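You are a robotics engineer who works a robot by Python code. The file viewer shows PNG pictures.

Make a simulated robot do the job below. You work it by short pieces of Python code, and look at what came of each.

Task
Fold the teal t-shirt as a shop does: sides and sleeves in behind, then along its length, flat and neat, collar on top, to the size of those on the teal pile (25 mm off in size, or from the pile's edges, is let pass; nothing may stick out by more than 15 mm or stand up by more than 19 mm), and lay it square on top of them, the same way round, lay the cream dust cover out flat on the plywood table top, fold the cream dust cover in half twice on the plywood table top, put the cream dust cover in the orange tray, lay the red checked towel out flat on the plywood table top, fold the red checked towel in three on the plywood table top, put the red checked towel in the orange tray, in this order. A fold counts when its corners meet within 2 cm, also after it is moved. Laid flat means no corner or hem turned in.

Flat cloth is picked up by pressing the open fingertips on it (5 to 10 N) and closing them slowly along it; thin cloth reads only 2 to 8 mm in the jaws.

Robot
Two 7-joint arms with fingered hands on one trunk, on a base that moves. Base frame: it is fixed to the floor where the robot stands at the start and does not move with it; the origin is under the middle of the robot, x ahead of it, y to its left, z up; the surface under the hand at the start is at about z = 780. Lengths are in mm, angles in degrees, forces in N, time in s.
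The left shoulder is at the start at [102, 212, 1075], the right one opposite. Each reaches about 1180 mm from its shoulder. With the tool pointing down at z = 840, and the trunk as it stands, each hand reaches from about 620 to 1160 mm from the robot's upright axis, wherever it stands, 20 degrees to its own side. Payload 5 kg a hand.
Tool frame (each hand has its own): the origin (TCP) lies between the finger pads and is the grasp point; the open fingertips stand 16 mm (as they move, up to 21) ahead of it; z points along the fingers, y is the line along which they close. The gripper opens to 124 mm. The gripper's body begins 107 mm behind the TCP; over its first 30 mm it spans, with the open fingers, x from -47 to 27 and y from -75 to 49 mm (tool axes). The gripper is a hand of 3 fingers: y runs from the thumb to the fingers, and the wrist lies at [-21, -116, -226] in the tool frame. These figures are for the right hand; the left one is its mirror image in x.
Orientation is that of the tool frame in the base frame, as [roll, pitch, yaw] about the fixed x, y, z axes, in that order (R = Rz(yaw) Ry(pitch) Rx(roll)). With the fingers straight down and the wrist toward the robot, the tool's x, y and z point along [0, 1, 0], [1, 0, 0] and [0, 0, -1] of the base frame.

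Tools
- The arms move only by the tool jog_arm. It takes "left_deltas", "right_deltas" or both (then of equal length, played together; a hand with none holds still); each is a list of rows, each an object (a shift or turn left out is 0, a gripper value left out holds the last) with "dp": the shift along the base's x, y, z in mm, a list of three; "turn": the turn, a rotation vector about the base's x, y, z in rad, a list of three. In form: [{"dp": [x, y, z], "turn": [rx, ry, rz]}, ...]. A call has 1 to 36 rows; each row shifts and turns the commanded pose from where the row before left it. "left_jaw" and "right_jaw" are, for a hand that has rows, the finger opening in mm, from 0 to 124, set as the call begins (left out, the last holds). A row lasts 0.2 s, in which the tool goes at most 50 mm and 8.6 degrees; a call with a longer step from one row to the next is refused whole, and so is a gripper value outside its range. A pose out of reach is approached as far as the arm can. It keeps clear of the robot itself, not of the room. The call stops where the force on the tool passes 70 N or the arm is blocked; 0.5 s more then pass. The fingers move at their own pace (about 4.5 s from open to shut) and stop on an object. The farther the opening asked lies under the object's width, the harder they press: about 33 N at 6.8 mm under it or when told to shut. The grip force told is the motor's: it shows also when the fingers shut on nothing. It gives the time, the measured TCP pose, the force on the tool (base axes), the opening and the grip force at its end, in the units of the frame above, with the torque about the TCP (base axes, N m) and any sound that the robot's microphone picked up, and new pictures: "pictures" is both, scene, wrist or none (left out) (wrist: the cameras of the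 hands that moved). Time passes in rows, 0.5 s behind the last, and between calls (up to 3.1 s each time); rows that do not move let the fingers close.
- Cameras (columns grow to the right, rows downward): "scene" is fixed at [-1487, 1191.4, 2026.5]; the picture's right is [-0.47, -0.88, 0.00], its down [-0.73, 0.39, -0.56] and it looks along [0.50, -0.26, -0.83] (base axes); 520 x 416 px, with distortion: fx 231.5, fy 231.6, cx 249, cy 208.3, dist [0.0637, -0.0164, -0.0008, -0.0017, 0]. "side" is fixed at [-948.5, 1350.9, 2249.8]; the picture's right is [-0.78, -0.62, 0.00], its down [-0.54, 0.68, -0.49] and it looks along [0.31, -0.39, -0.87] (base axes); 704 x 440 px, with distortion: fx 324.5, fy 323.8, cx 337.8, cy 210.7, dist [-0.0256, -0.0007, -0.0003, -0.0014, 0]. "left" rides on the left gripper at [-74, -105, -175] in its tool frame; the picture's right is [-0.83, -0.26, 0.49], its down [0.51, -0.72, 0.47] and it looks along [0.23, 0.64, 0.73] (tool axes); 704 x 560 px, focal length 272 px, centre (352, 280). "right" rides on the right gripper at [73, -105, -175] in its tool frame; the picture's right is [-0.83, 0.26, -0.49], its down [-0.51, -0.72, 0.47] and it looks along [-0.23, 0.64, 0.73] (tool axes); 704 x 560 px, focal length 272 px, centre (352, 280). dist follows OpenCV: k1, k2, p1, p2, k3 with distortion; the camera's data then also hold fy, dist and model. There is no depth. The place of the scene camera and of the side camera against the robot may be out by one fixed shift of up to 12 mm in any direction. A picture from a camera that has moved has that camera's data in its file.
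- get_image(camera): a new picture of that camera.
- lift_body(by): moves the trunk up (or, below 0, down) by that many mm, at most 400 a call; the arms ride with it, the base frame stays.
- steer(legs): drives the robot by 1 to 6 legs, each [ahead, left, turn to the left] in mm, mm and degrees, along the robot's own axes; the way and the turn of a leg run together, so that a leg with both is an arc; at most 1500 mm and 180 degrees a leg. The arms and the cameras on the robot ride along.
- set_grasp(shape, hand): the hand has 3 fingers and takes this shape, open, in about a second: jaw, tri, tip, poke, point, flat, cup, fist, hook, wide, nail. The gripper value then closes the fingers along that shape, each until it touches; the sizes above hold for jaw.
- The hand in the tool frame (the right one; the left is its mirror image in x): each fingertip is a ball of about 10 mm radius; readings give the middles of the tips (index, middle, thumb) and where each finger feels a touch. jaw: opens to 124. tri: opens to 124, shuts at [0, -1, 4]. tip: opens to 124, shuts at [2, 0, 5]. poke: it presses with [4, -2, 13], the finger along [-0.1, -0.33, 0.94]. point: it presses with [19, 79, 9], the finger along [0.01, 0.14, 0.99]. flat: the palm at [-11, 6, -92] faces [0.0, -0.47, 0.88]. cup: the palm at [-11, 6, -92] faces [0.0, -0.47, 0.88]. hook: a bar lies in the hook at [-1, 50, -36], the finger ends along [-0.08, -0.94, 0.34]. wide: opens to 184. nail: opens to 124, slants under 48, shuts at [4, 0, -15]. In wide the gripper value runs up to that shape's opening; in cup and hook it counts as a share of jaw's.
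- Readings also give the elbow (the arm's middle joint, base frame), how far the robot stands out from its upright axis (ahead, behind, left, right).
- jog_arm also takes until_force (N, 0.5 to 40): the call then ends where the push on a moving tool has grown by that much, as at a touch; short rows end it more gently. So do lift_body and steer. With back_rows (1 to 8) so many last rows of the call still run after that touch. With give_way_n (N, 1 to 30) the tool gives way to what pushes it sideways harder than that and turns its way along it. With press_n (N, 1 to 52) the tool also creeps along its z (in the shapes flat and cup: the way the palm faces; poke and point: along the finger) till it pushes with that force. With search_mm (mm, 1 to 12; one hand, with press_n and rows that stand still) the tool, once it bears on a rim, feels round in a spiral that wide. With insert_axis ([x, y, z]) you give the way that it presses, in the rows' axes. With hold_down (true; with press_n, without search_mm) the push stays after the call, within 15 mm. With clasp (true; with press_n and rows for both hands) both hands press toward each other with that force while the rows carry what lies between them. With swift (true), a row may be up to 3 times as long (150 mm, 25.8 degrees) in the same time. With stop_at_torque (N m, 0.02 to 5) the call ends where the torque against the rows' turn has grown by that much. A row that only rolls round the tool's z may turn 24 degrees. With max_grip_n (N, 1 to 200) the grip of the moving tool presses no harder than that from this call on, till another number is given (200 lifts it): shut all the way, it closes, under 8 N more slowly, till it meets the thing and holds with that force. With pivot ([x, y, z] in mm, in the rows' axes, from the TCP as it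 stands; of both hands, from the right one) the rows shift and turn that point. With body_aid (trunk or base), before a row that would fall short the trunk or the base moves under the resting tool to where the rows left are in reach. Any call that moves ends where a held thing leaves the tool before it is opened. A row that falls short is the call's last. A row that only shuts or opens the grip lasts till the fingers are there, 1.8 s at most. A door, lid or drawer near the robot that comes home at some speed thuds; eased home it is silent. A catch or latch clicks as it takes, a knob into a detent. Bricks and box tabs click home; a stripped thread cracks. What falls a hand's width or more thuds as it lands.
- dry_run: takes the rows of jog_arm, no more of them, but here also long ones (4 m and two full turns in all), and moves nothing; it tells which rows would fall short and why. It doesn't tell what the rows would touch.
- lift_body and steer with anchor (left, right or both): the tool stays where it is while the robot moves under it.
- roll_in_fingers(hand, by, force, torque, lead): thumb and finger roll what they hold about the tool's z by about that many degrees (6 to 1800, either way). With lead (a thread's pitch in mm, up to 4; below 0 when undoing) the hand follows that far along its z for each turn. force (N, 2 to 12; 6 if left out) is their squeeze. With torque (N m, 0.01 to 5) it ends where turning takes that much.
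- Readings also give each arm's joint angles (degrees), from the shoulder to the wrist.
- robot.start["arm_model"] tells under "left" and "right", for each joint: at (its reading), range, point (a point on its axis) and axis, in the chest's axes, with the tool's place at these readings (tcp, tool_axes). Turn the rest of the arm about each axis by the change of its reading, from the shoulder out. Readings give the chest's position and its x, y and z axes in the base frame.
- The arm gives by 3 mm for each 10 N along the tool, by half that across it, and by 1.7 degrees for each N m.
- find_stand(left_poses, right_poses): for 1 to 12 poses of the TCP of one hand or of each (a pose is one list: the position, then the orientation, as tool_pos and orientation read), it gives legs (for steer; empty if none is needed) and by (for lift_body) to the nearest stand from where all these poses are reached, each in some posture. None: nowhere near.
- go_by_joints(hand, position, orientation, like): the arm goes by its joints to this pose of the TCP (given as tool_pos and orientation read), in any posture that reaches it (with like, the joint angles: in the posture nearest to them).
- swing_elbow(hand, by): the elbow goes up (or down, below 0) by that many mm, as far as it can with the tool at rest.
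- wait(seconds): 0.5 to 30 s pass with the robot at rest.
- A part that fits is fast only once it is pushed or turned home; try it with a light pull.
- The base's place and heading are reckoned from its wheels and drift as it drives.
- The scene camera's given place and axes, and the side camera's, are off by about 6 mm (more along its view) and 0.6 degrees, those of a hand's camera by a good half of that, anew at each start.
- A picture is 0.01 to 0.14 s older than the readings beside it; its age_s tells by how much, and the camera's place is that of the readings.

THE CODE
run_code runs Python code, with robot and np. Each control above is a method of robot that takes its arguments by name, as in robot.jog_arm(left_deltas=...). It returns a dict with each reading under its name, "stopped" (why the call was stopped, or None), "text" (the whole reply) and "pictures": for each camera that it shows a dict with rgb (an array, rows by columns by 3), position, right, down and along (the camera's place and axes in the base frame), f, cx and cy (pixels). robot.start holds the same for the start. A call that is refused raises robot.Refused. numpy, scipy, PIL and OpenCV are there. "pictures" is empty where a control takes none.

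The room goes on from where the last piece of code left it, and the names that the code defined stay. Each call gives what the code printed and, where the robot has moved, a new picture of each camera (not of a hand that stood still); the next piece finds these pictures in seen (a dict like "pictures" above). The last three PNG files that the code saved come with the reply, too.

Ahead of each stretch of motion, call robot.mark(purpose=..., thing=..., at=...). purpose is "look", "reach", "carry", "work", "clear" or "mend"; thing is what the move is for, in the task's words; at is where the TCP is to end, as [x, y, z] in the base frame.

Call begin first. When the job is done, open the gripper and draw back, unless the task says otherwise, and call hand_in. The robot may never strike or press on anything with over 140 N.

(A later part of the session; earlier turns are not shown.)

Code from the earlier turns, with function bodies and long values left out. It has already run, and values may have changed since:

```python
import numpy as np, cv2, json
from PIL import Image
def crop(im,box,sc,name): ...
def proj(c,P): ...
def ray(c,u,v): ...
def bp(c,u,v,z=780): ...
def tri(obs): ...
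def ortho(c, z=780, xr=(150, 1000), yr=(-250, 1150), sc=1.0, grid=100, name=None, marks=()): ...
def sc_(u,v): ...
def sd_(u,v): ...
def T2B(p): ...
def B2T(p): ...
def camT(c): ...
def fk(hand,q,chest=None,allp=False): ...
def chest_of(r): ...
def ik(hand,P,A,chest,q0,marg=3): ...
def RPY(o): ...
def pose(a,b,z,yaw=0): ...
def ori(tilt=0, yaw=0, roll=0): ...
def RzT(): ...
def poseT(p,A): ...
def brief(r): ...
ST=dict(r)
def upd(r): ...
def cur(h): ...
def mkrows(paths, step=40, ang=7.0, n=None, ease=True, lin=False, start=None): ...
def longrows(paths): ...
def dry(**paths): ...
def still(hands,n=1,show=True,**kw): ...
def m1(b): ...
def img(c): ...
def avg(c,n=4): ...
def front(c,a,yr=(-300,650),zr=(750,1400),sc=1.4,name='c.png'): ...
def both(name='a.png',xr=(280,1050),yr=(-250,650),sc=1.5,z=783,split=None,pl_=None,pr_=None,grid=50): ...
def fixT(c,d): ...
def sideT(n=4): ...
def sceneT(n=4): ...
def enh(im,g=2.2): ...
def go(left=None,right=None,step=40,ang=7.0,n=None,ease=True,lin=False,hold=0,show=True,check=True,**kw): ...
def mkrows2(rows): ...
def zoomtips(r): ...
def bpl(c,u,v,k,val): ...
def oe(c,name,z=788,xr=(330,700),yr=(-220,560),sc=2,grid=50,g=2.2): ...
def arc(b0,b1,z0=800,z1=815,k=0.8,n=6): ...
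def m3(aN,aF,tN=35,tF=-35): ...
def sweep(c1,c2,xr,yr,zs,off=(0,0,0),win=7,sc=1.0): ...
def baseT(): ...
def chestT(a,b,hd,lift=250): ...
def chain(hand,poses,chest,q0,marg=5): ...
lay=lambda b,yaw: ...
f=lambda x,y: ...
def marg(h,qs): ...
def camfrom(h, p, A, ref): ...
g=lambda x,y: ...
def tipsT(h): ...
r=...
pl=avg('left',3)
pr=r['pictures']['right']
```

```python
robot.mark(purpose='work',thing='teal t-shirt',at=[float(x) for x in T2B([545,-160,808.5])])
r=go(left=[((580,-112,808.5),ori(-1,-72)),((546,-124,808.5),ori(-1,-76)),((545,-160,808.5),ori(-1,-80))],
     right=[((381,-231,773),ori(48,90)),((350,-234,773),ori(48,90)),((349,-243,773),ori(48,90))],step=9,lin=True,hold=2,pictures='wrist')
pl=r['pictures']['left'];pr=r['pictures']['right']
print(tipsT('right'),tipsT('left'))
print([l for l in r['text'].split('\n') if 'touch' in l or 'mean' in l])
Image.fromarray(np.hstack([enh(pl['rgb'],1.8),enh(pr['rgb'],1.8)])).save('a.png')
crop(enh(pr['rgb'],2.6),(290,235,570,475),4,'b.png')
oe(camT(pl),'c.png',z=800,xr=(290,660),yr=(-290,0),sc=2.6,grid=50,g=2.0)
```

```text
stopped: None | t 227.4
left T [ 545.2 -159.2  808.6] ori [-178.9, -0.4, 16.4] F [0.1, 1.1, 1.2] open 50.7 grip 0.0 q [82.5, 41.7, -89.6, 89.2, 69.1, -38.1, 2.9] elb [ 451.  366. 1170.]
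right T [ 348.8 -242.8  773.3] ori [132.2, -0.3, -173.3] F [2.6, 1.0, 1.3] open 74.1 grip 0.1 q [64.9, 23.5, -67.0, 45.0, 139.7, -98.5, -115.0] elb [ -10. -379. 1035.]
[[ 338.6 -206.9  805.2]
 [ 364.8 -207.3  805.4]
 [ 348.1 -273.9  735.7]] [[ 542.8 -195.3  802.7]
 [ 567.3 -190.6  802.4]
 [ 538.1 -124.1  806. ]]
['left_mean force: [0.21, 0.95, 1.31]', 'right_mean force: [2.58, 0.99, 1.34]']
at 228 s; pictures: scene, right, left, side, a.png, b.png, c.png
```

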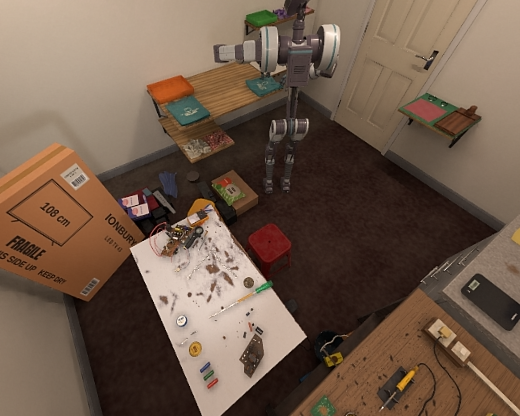

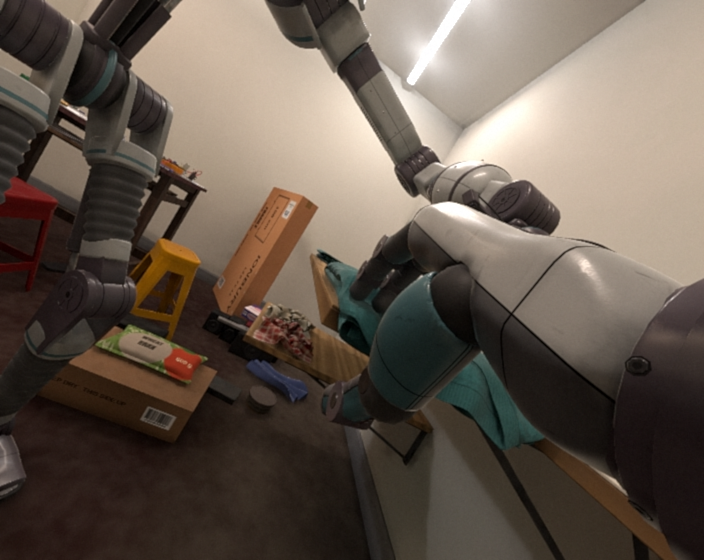

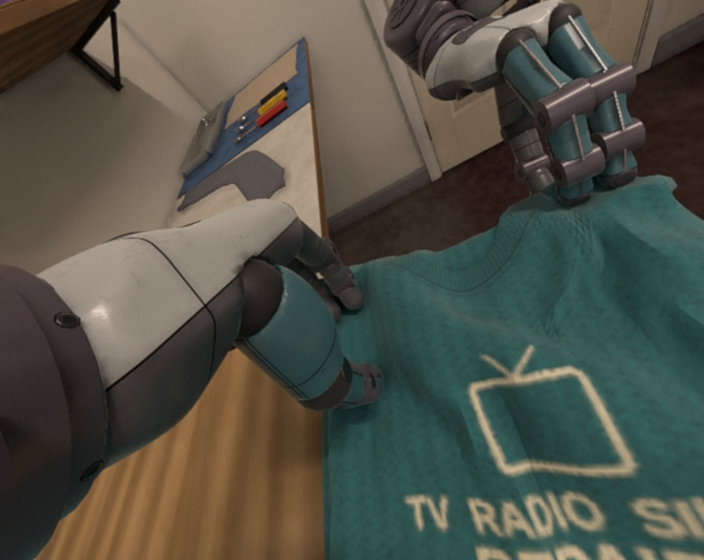

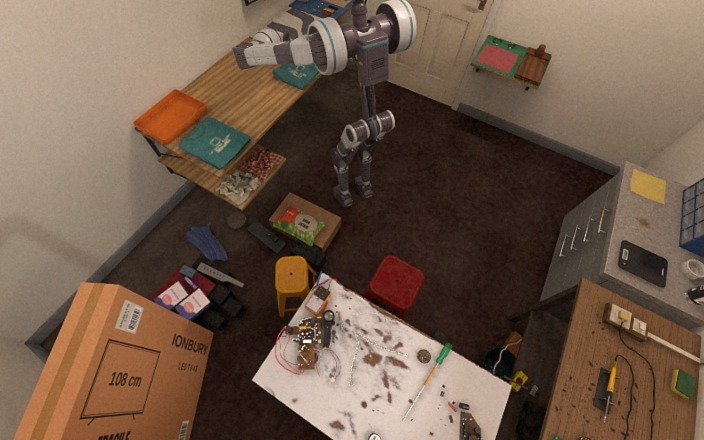

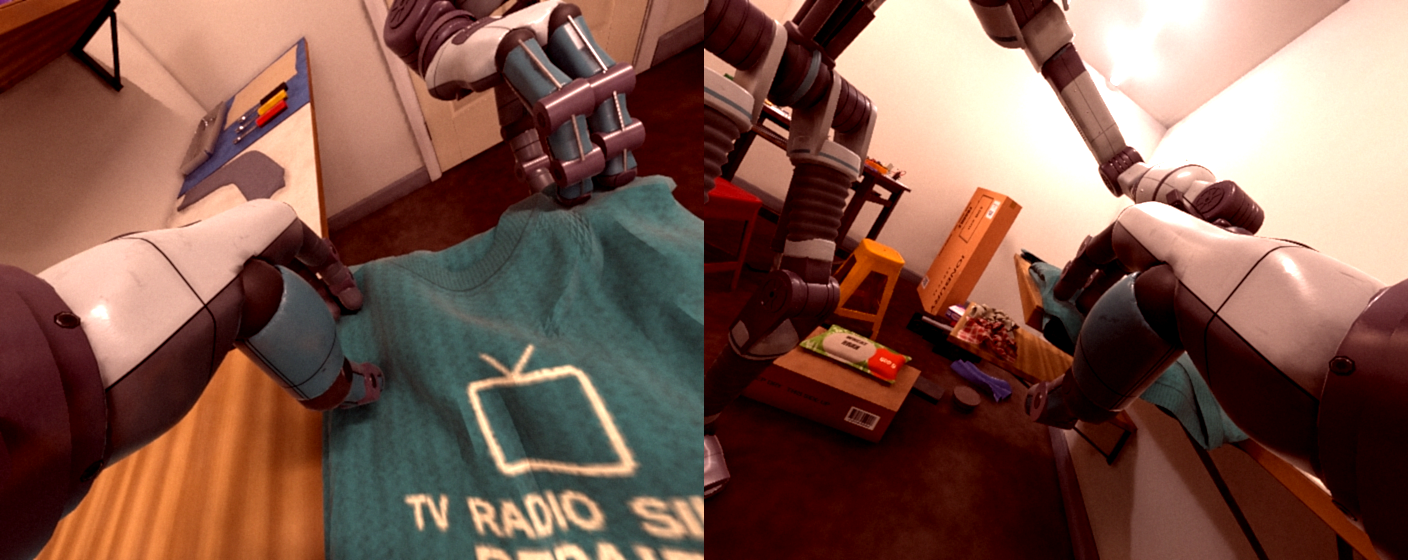

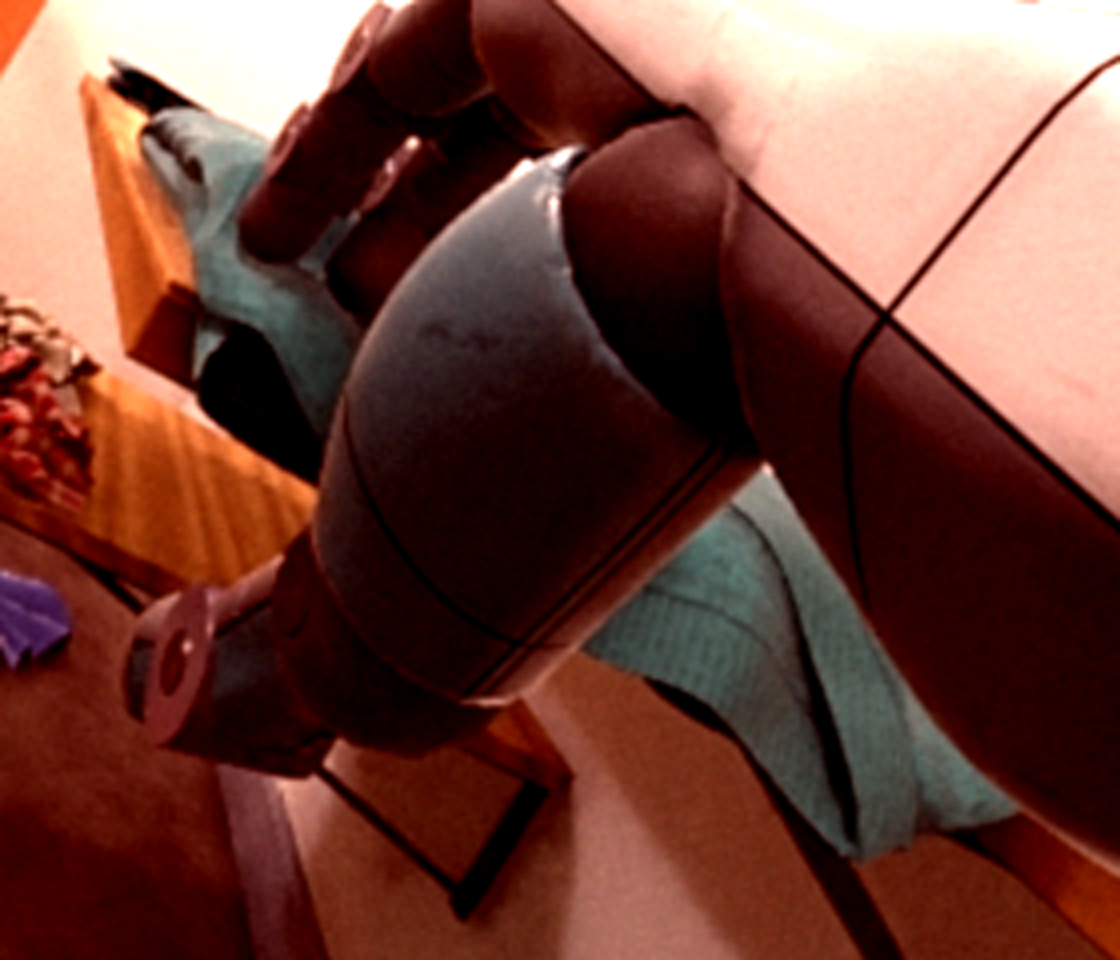

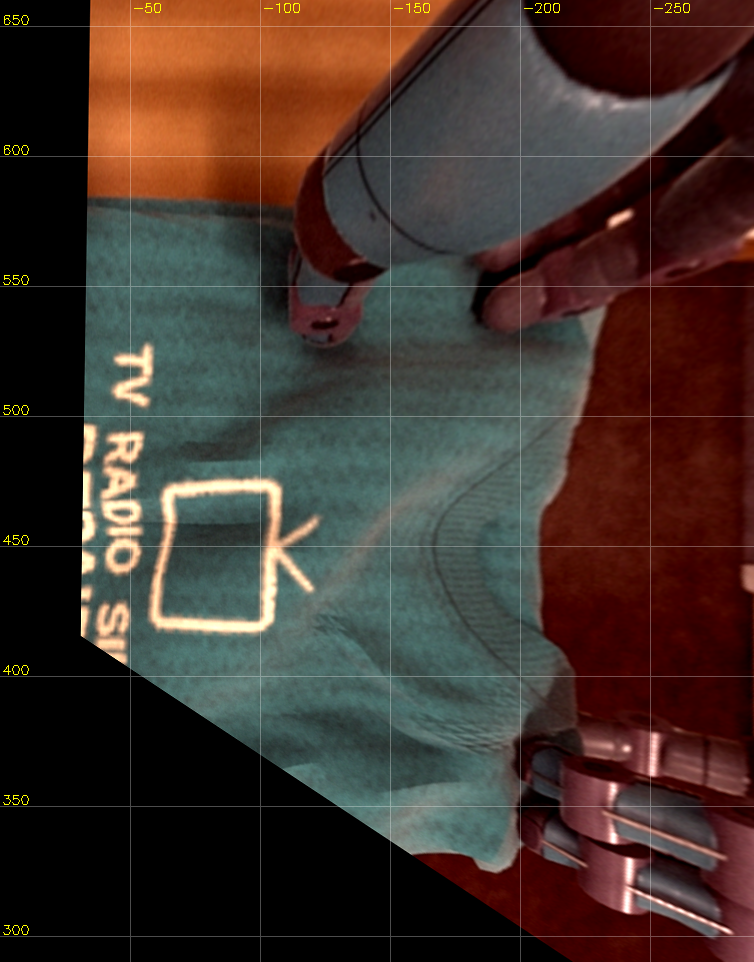

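```python
pr=avg('right',8)
im=pr['rgb'].astype(float)
crop(np.clip((im-np.array([4,6,6]))*5,0,255).astype(np.uint8),(315,290,395,370),12,'a.png')
crop(np.clip((im-np.array([4,6,6]))*2.5,0,255).astype(np.uint8),(420,350,560,470),8,'b.png')
h=lambda x,y:(290+x/4,235+y/4)
print(camT(pr)['position'])
print('table corner',bpl(pr,*h(168,283),1,-207),bpl(pr,*h(126,356),1,-207))
for u in[(196,375),(205,410),(260,450),(318,482),(205,318),(265,335),(320,430),(590,655),(650,682),(720,728),(855,857),(915,835),(1015,812)]:
    print(u,[bpl(pr,*h(*u),1,b) for b in(-212,-222,-232)])
```

```text
[ 276.0363742  -443.16696641  812.9       ]
table corner [ 328. -207.  780.] [ 328. -207.  761.]
(196, 375) [array([ 343., -212.,  766.]), array([ 340., -222.,  768.]), array([ 337., -232.,  770.])]
(205, 410) [array([ 349., -212.,  760.]), array([ 346., -222.,  762.]), array([ 342., -232.,  765.])]
(260, 450) [array([ 365., -212.,  758.]), array([ 361., -222.,  760.]), array([ 357., -232.,  763.])]
(318, 482) [array([ 381., -212.,  758.]), array([ 376., -222.,  760.]), array([ 372., -232.,  763.])]
(205, 318) [array([ 338., -212.,  778.]), array([ 335., -222.,  779.]), array([ 332., -232.,  781.])]
(265, 335) [array([ 352., -212.,  781.]), array([ 348., -222.,  783.]), array([ 345., -232.,  784.])]
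(320, 430) [array([ 375., -212.,  768.]), array([ 370., -222.,  770.]), array([ 366., -232.,  772.])]
(590, 655) [array([ 467., -212.,  752.]), array([ 458., -222.,  755.]), array([ 450., -232.,  757.])]
(650, 682) [array([ 486., -212.,  753.]), array([ 477., -222.,  756.]), array([ 468., -232.,  758.])]
(720, 728) [array([ 511., -212.,  751.]), array([ 501., -222.,  754.]), array([ 491., -232.,  756.])]
(855, 857) [array([ 570., -212.,  737.]), array([ 558., -222.,  741.]), array([ 545., -232.,  744.])]
(915, 835) [array([ 584., -212.,  750.]), array([ 570., -222.,  753.]), array([ 557., -232.,  756.])]
(1015, 812) [array([ 609., -212.,  769.]), array([ 595., -222.,  771.]), array([ 580., -232.,  773.])]
at 229 s; pictures: a.png, b.png
```

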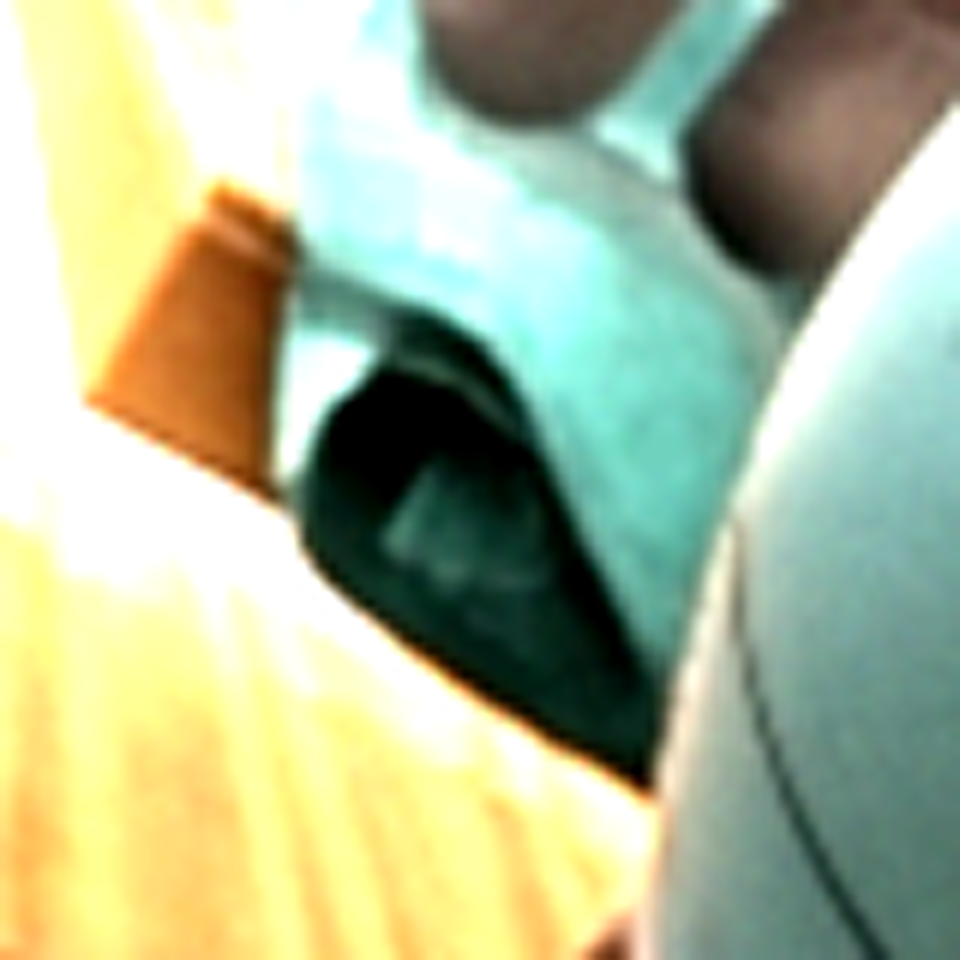

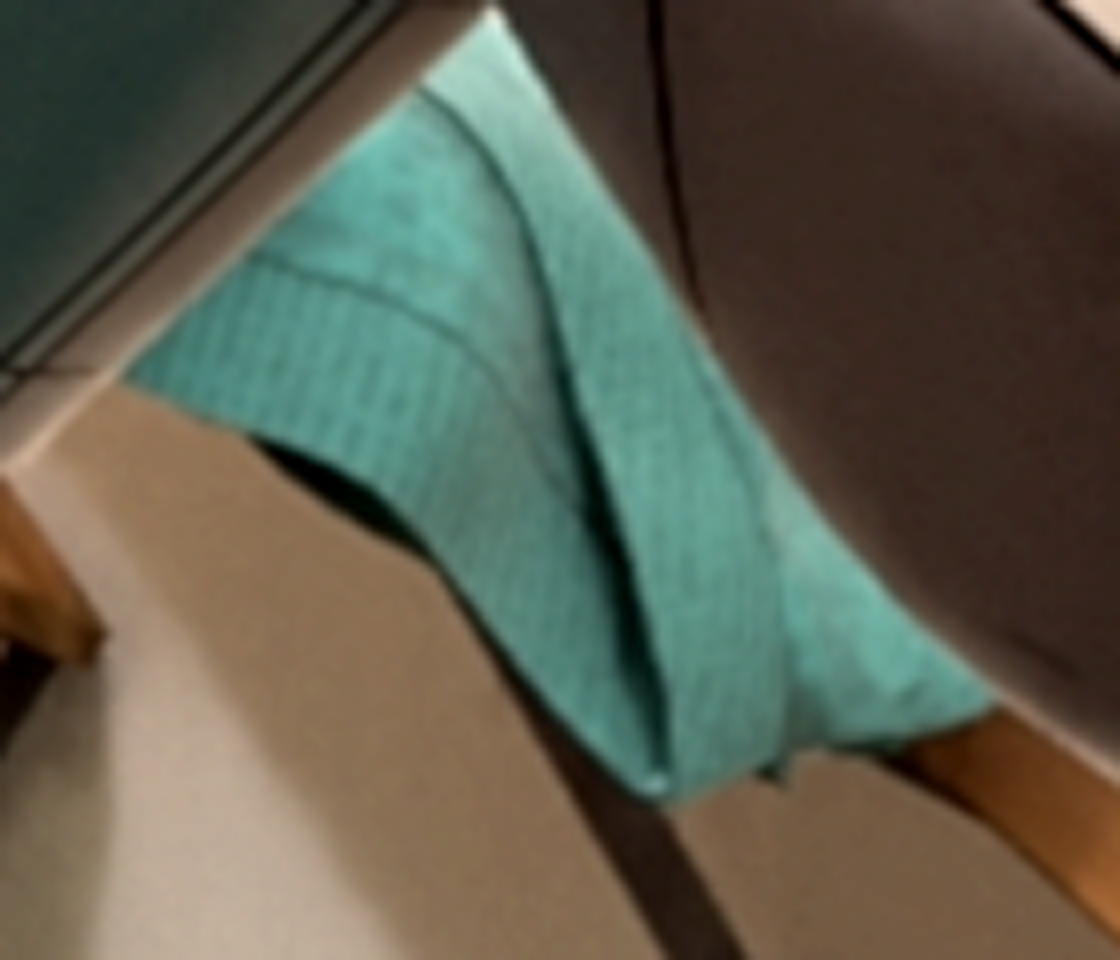

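```python
c=camT(pr); p,A=cur('right')
def totool(c,p,A,u,v,x=0):
    d=A.T@ray(c,u,v); o=A.T@(c['position']-p); t=(x-o[0])/d[0]; return o+t*d
# view of plane x=0 in tool frame
sc=4; Y,Z=np.meshgrid(np.arange(-110,110,1/sc),np.arange(-150,40,1/sc))
for x,nm in((0,'a.png'),(8,'b.png')):
    P=p+np.stack([np.full_like(Y,x),Y,Z],-1)@A.T
    uv=proj(c,P).astype(np.float32); im=cv2.remap(np.clip(pr['rgb']*2.0,0,255).astype(np.uint8),uv[...,0],uv[...,1],cv2.INTER_CUBIC)
    for y in range(-100,101,20): cv2.line(im,((y+110)*sc,0),((y+110)*sc,im.shape[0]),(200,200,200),1); cv2.putText(im,str(y),((y+110)*sc+2,12),0,0.45,(255,255,0),1)
    for z in range(-140,40,20): cv2.line(im,(0,(z+150)*sc),(im.shape[1],(z+150)*sc),(200,200,200),1); cv2.putText(im,str(z),(2,(z+150)*sc-2),0,0.45,(255,255,0),1)
    Image.fromarray(im).save(nm)
crop(np.clip(pl['rgb']*2.0,0,255).astype(np.uint8),(400,0,680,240),4,'c.png')
```

```text
at 229 s; pictures: a.png, b.png, c.png
```

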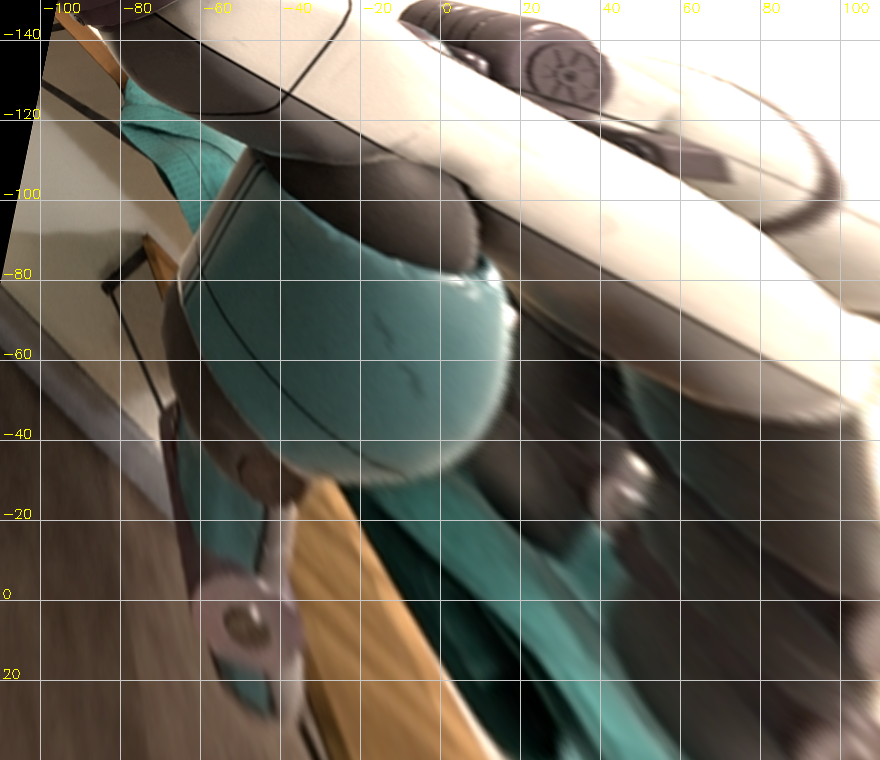

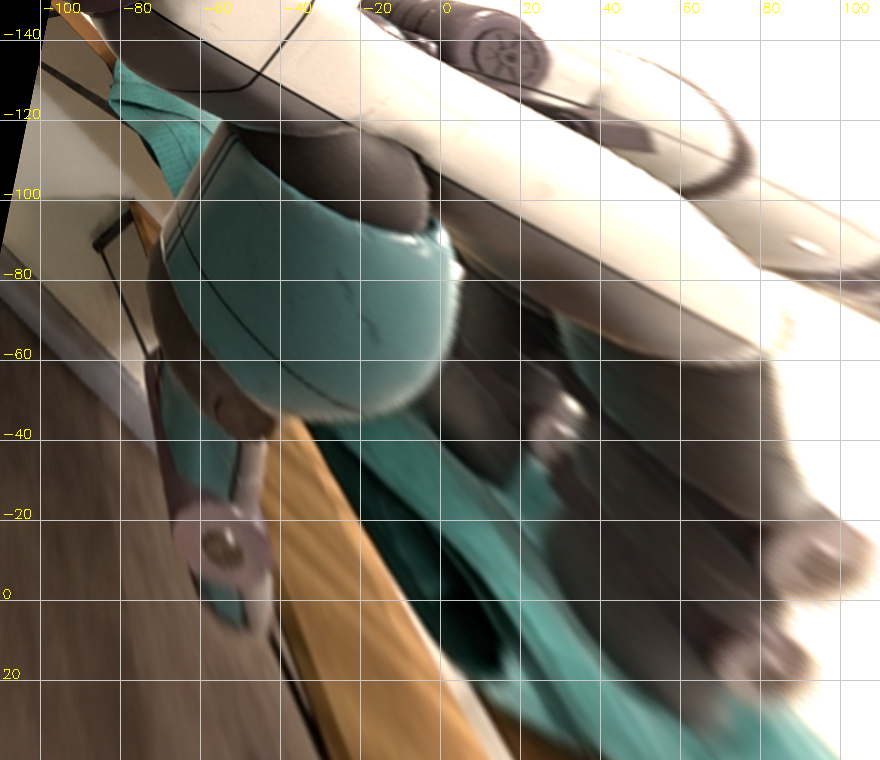

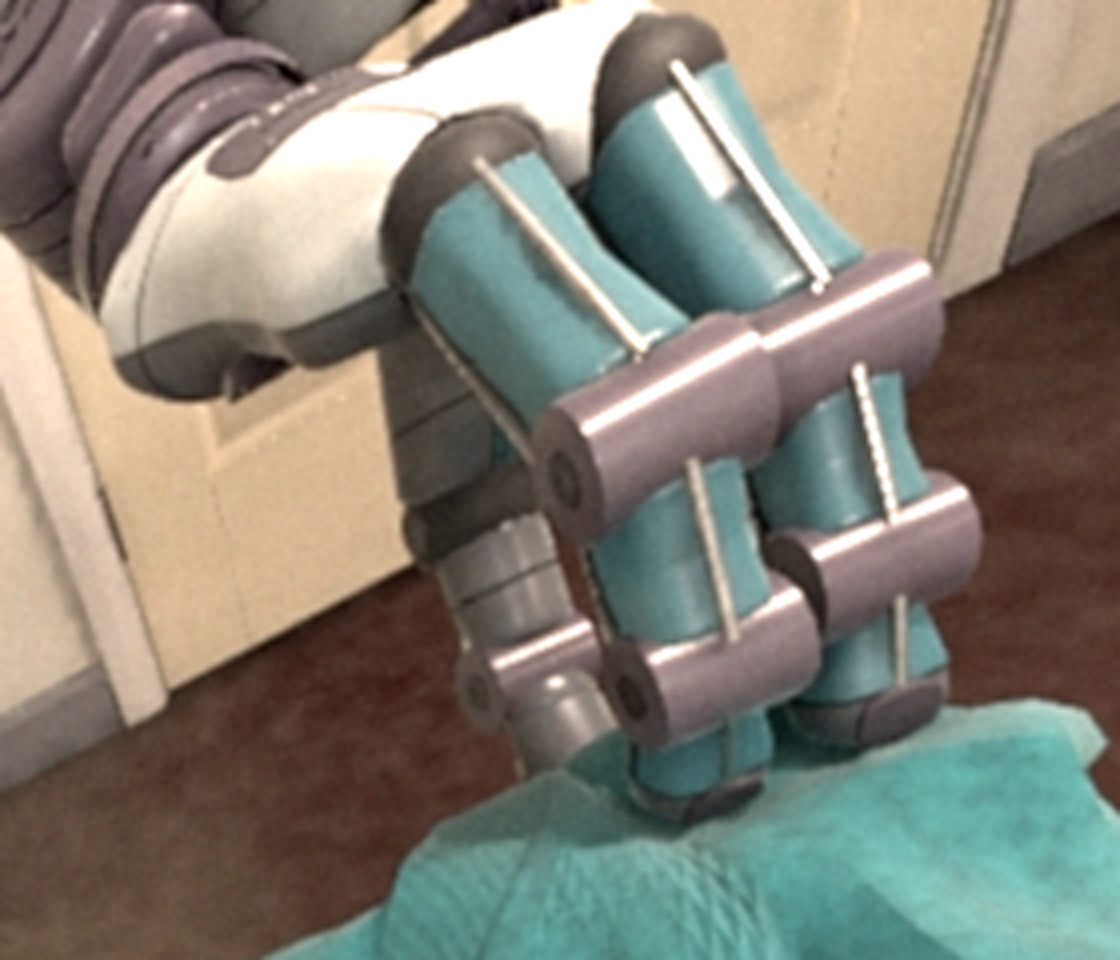

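```python
a,b,hd=baseT()
qL=np.array(ST['left_joint angles']);qR=np.array(ST['right_joint angles'])
for lift in(250,150,100):
    ch=chestT(a,b,hd,lift)
    for t in(58,65,72):
        R=[((362,-250,800),ori(55,90)),((362,-240,778),ori(t,90)),((362,-180,778),ori(t,90)),((362,-215,790),ori(t,90))]
        e2,q2=chain('right',R,ch,qR,marg=2); print(lift,t,round(e2),q2[1],q2[2])
    L=[((545,-200,850),ori(-15,-90)),((540,-270,800),ori(-45,-95)),((540,-200,770),ori(-48,-95)),((540,-220,790),ori(-48,-95))]
    e1,q1=chain('left',L,ch,qL); print('L',round(e1),q1[1],q1[2])
for t in(56,60,64):
    dry(right=[((352,-243,800),ori(52,90)),((362,-235,778),ori(t,90)),((362,-178,776),ori(t,90)),((362,-213,790),ori(t,90))])
```

```text
250 58 0 [  66.   16.  -65.   29.  144. -110. -119.] [  62.   19.  -65.   43.  145. -100. -115.]
250 65 10 [  68.   14.  -80.   23.  162. -113. -123.] [  66.   16.  -80.   34.  162. -106. -122.]
250 72 28 [  65.   15.  -74.   26.  162. -113. -120.] [  64.   11.  -74.   25.  162. -113. -121.]
L 0 [ 90.   1. -97.  37.  81. -79. -24.] [ 89.   9. -99.  49.  79. -79. -19.]
150 58 0 [  71.   29.  -61.   60.  148.  -97. -105.] [  68.   29.  -62.   68.  147.  -90. -103.]
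150 65 0 [  69.   27.  -59.   55.  152. -102. -106.] [  67.   27.  -60.   63.  152.  -95. -105.]
150 72 0 [  68.   24.  -58.   50.  156. -106. -106.] [  65.   24.  -58.   59.  155.  -99. -106.]
L 0 [104.   9. -95.  56.  83. -86. -15.] [103.  16. -97.  66.  81. -86. -11.]
100 58 0 [  74.   33.  -59.   69.  149.  -93. -100.] [ 72.  32. -60.  76. 148. -87. -98.]
100 65 0 [  72.   31.  -57.   66.  154.  -97. -101.] [  70.   30.  -58.   73.  153.  -90. -100.]
100 72 0 [  71.   29.  -56.   62.  158. -101. -101.] [  68.   28.  -57.   69.  157.  -94. -101.]
L 0 [111.  11. -93.  62.  83. -90. -12.] [109.  19. -95.  72.  82. -90.  -9.]
every row is in reach
right fingertips at the last pose, as now bent (base frame): [[371.0, -143.0, 826.0], [396.0, -140.0, 826.0], [386.0, -197.0, 747.0]]
every row is in reach
right fingertips at the last pose, as now bent (base frame): [[371.0, -146.0, 828.0], [396.0, -143.0, 828.0], [386.0, -194.0, 745.0]]
every row is in reach
right fingertips at the last pose, as now bent (base frame): [[372.0, -148.0, 830.0], [397.0, -146.0, 830.0], [385.0, -191.0, 744.0]]
at 229 s; pictures: scene, side
```

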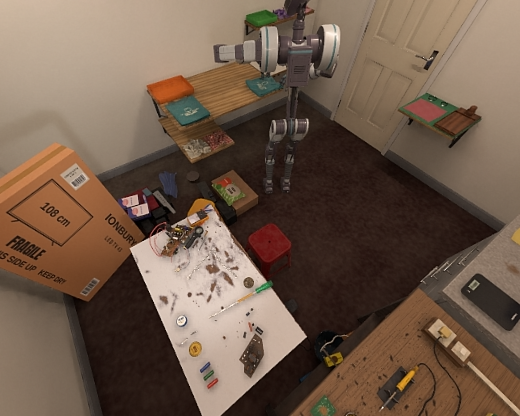

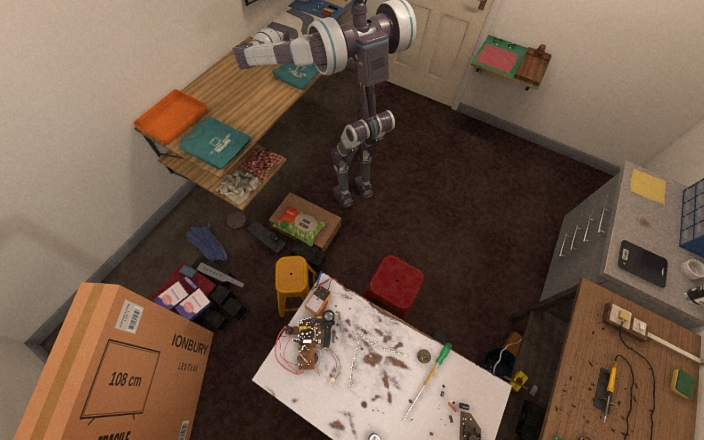

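```python
robot.mark(purpose='reach',thing='teal t-shirt',at=[float(x) for x in T2B([362,-214,797])])
A=ori(64,90)
r=go(right=[((350,-248,790),ori(52,90)),((360,-238,788),ori(62,90)),((362,-215,787),A),((362,-177,788),A),((362,-177,797),A),((362,-192,813),A),((362,-193,824),A)],right_jaw=110,step=11,ang=4,pictures='wrist')
print(tipsT('right'))
pr=r['pictures']['right']; pl=img('left')
crop(enh(pr['rgb'],2.6),(270,235,450,455),5,'a.png')
crop(enh(pl['rgb'],2.2),(444,80,704,300),4,'b.png')
```

```text
stopped: None | t 232.4
left T [ 544.8 -159.7  808.4] ori [-178.9, -0.4, 16.4] F [0.3, 0.6, 1.0] open 51.0 grip 0.0 q [82.5, 41.7, -89.6, 89.2, 68.9, -38.1, 3.0] elb [ 451.  365. 1170.]
right T [ 361.7 -193.6  823.4] ori [115.9, 0.0, -174.0] F [3.9, 0.9, 1.4] open 109.5 grip 0.0 q [60.4, 19.5, -58.2, 45.0, 146.7, -103.6, -110.4] elb [  -7. -346. 1006.]
[[ 352.8 -160.1  879.6]
 [ 377.3 -161.2  879.3]
 [ 361.9 -219.7  763. ]]
at 233 s; pictures: scene, right, left, side, a.png, b.png
```

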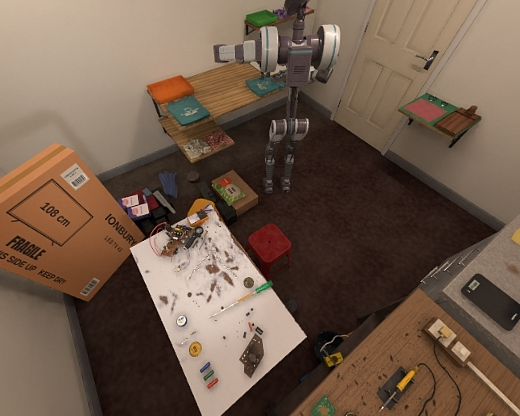

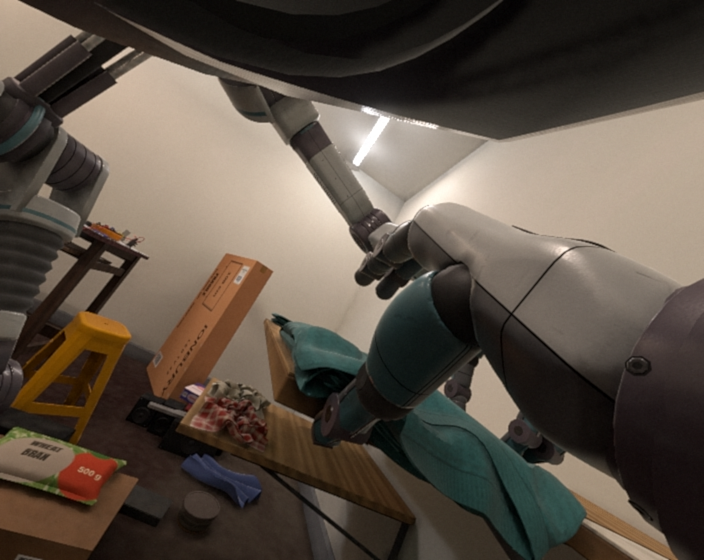

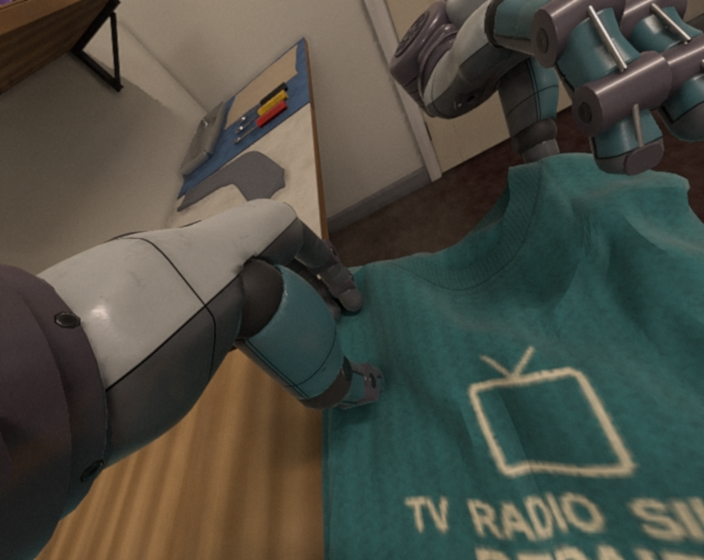

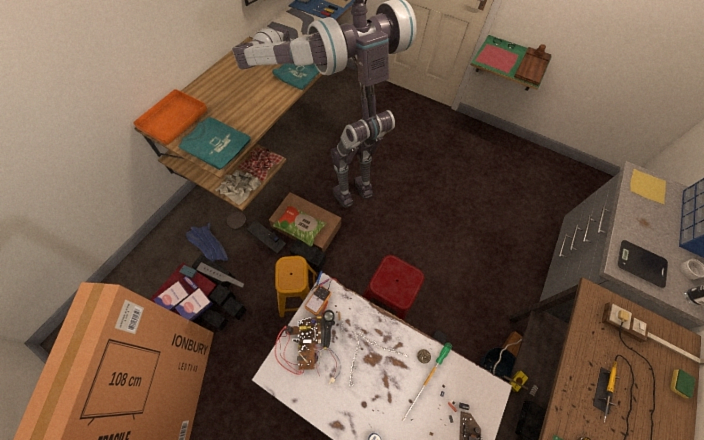

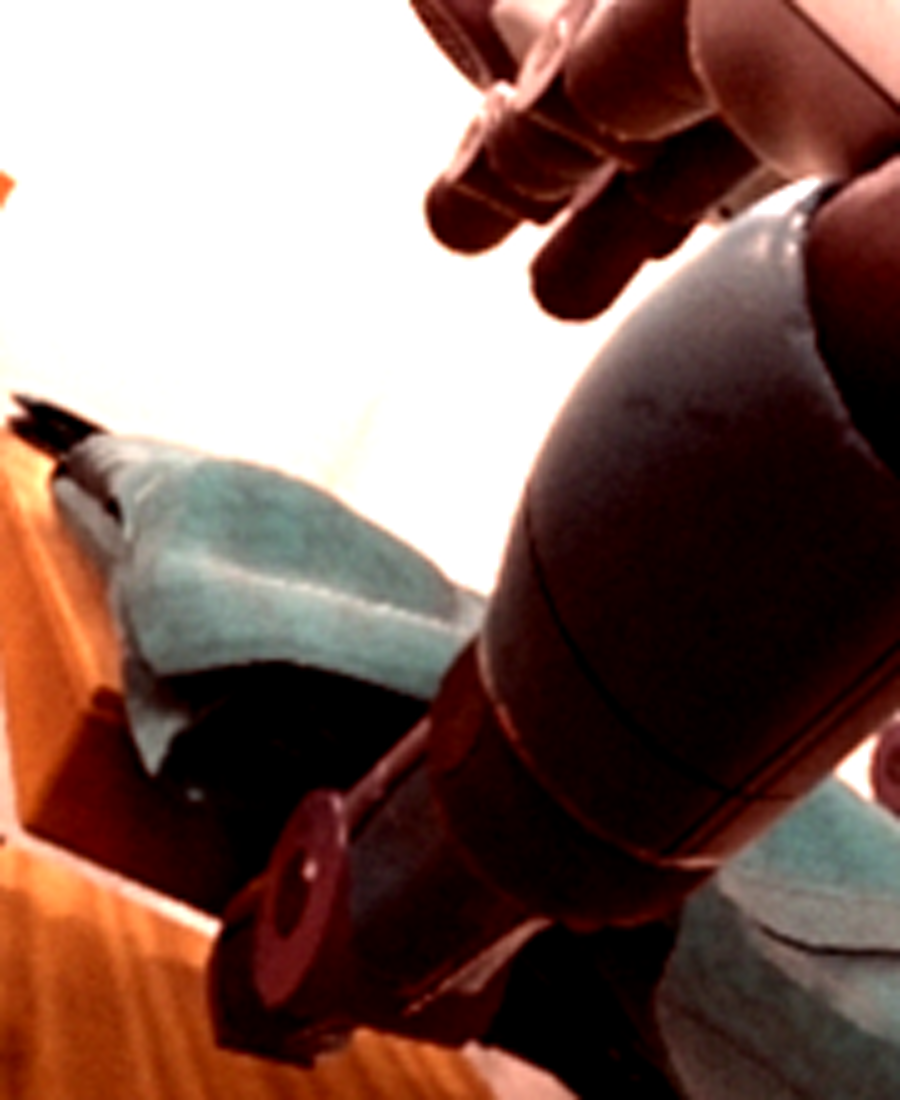

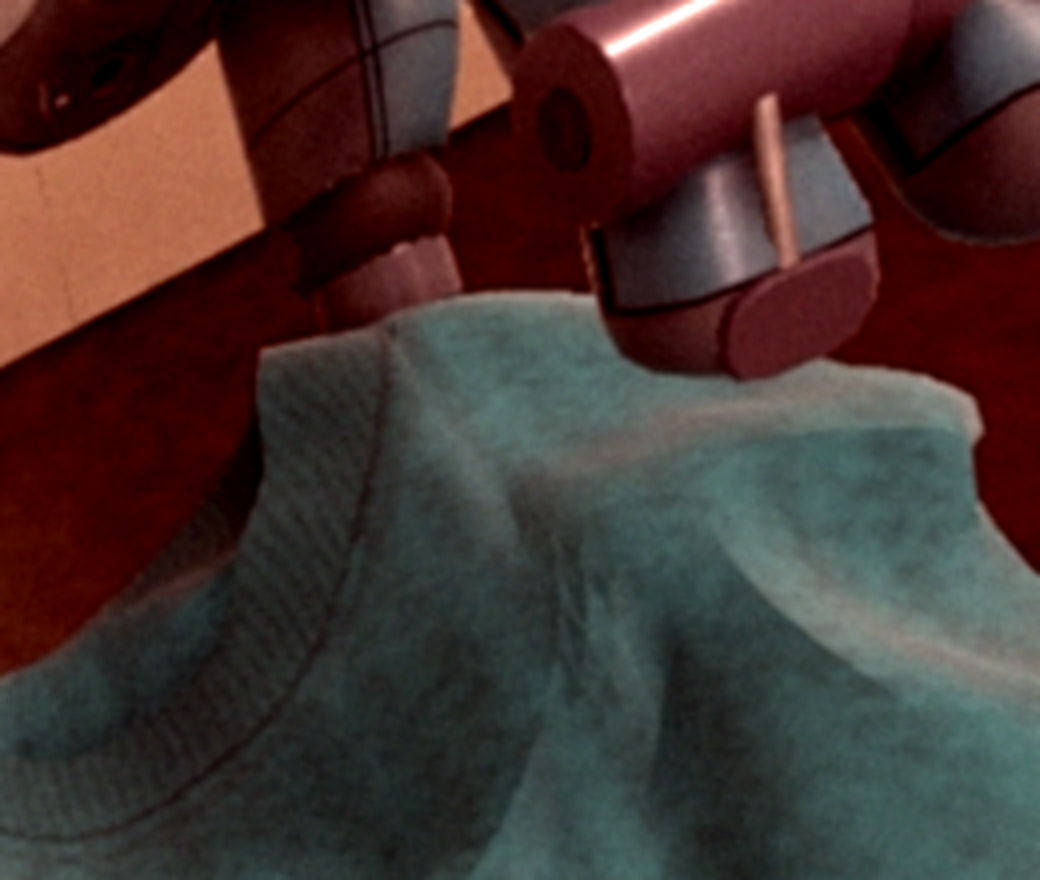

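```python
pr=avg('right',10); pl=avg('left',3)
im=pr['rgb'].astype(float)
crop((np.clip((im-4)/90,0,1)**0.6*255).astype(np.uint8),(280,340,430,480),7,'a.png')
k=lambda x,y:(270+x/5,235+y/5); m=lambda x,y:(444+x/4,80+y/4)
print('shoulder corner',tri([(camT(pr),*k(162,672)),(camT(pl),*m(972,405))]))
for u in [(500,292),(390,318),(262,352),(850,365)]:
    print(u,[bpl(pl,*m(*u),2,z) for z in(790,797,805)])
for u in[(290,660),(430,698),(155,775)]:
    print(u,[bpl(pr,*k(*u),1,b) for b in(-212,-222,-232)])
```

```text
shoulder corner (array([ 326.22945548, -191.42958853,  789.68256079]), [array([ -8.6, -13.1]), array([-26.9,  10.9])])
(500, 292) [array([ 344., -254.,  790.]), array([ 348., -247.,  797.]), array([ 353., -240.,  805.])]
(390, 318) [array([ 361., -260.,  790.]), array([ 364., -254.,  797.]), array([ 368., -246.,  805.])]
(262, 352) [array([ 382., -267.,  790.]), array([ 385., -260.,  797.]), array([ 387., -253.,  805.])]
(850, 365) [array([ 319., -207.,  790.]), array([ 324., -202.,  797.]), array([ 329., -196.,  805.])]
(290, 660) [array([ 346., -212.,  795.]), array([ 343., -222.,  796.]), array([ 340., -232.,  796.])]
(430, 698) [array([ 367., -212.,  799.]), array([ 363., -222.,  799.]), array([ 358., -232.,  800.])]
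(155, 775) [array([ 337., -212.,  775.]), array([ 334., -222.,  776.]), array([ 332., -232.,  778.])]
at 233 s; pictures: a.png
```

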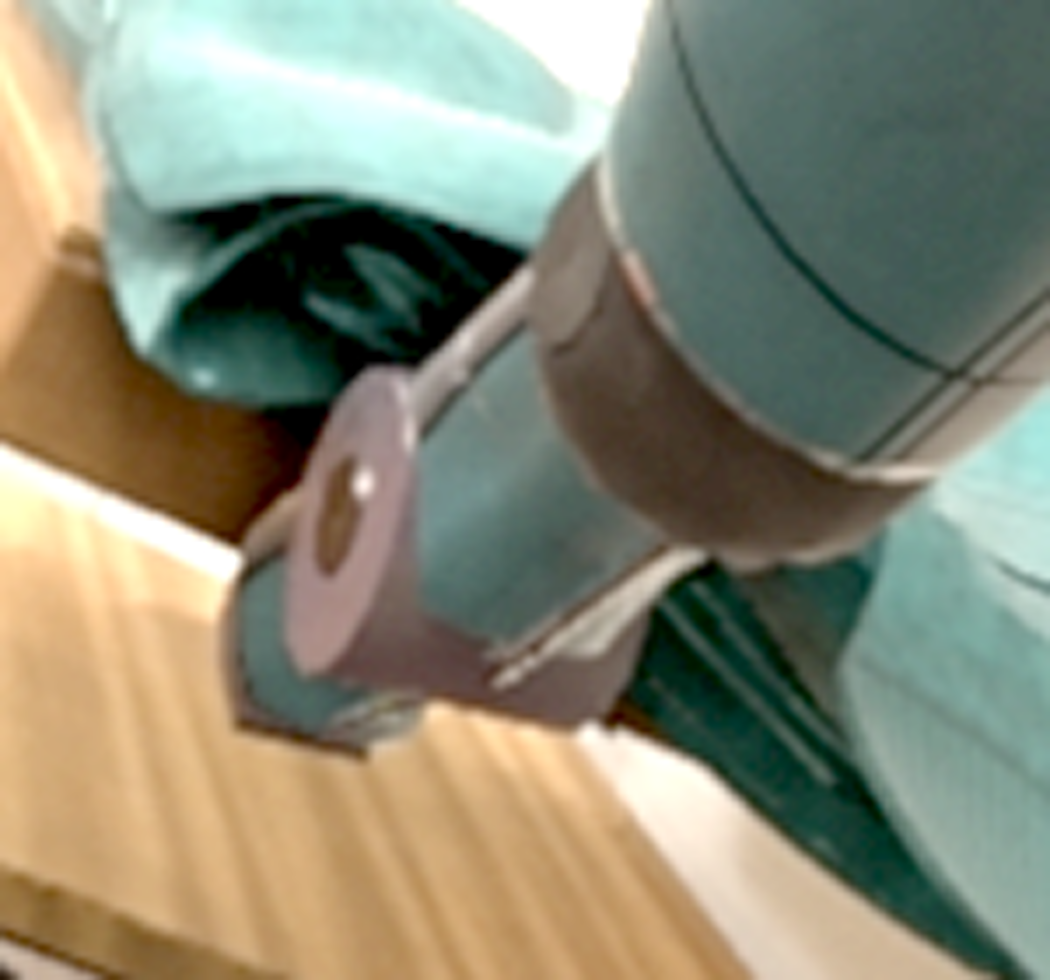

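```python
r=go(right=[((362,-215,798),A)],n=19,ease=False,hold=3,right_jaw=0,pictures='wrist')
print(tipsT('right'))
pr=r['pictures']['right']; pl=img('left')
crop((np.clip((pr['rgb'].astype(float)-4)/110,0,1)**0.7*255).astype(np.uint8),(280,250,600,500),3.5,'a.png')
crop(enh(pl['rgb'],2.2),(444,80,704,300),4,'b.png')
for u in[(520,556),(560,548),(585,515),(500,520),(470,500)]: pass
c=camT(pr); print(c['position'])
```

```text
stopped: None | t 237.8
left T [ 544.4 -159.5  808.5] ori [-178.9, -0.4, 16.4] F [0.7, 0.2, 1.1] open 50.4 grip 0.1 q [82.4, 41.7, -89.6, 89.2, 68.9, -38.1, 3.0] elb [ 451.  365. 1170.]
right T [ 361.5 -213.4  800.4] ori [115.5, 0.1, -173.5] F [3.4, 2.6, 6.4] open 0.0 grip 32.5 q [62.5, 15.4, -58.2, 33.0, 144.8, -110.5, -114.7] elb [  25. -328. 1012.]
[[ 353.  -206.7  803.2]
 [ 380.2 -206.6  802.1]
 [ 362.7 -216.8  784.5]]
[ 288.03263665 -416.52246065  780.8       ]
at 238 s; pictures: scene, right, left, side, a.png, b.png
```

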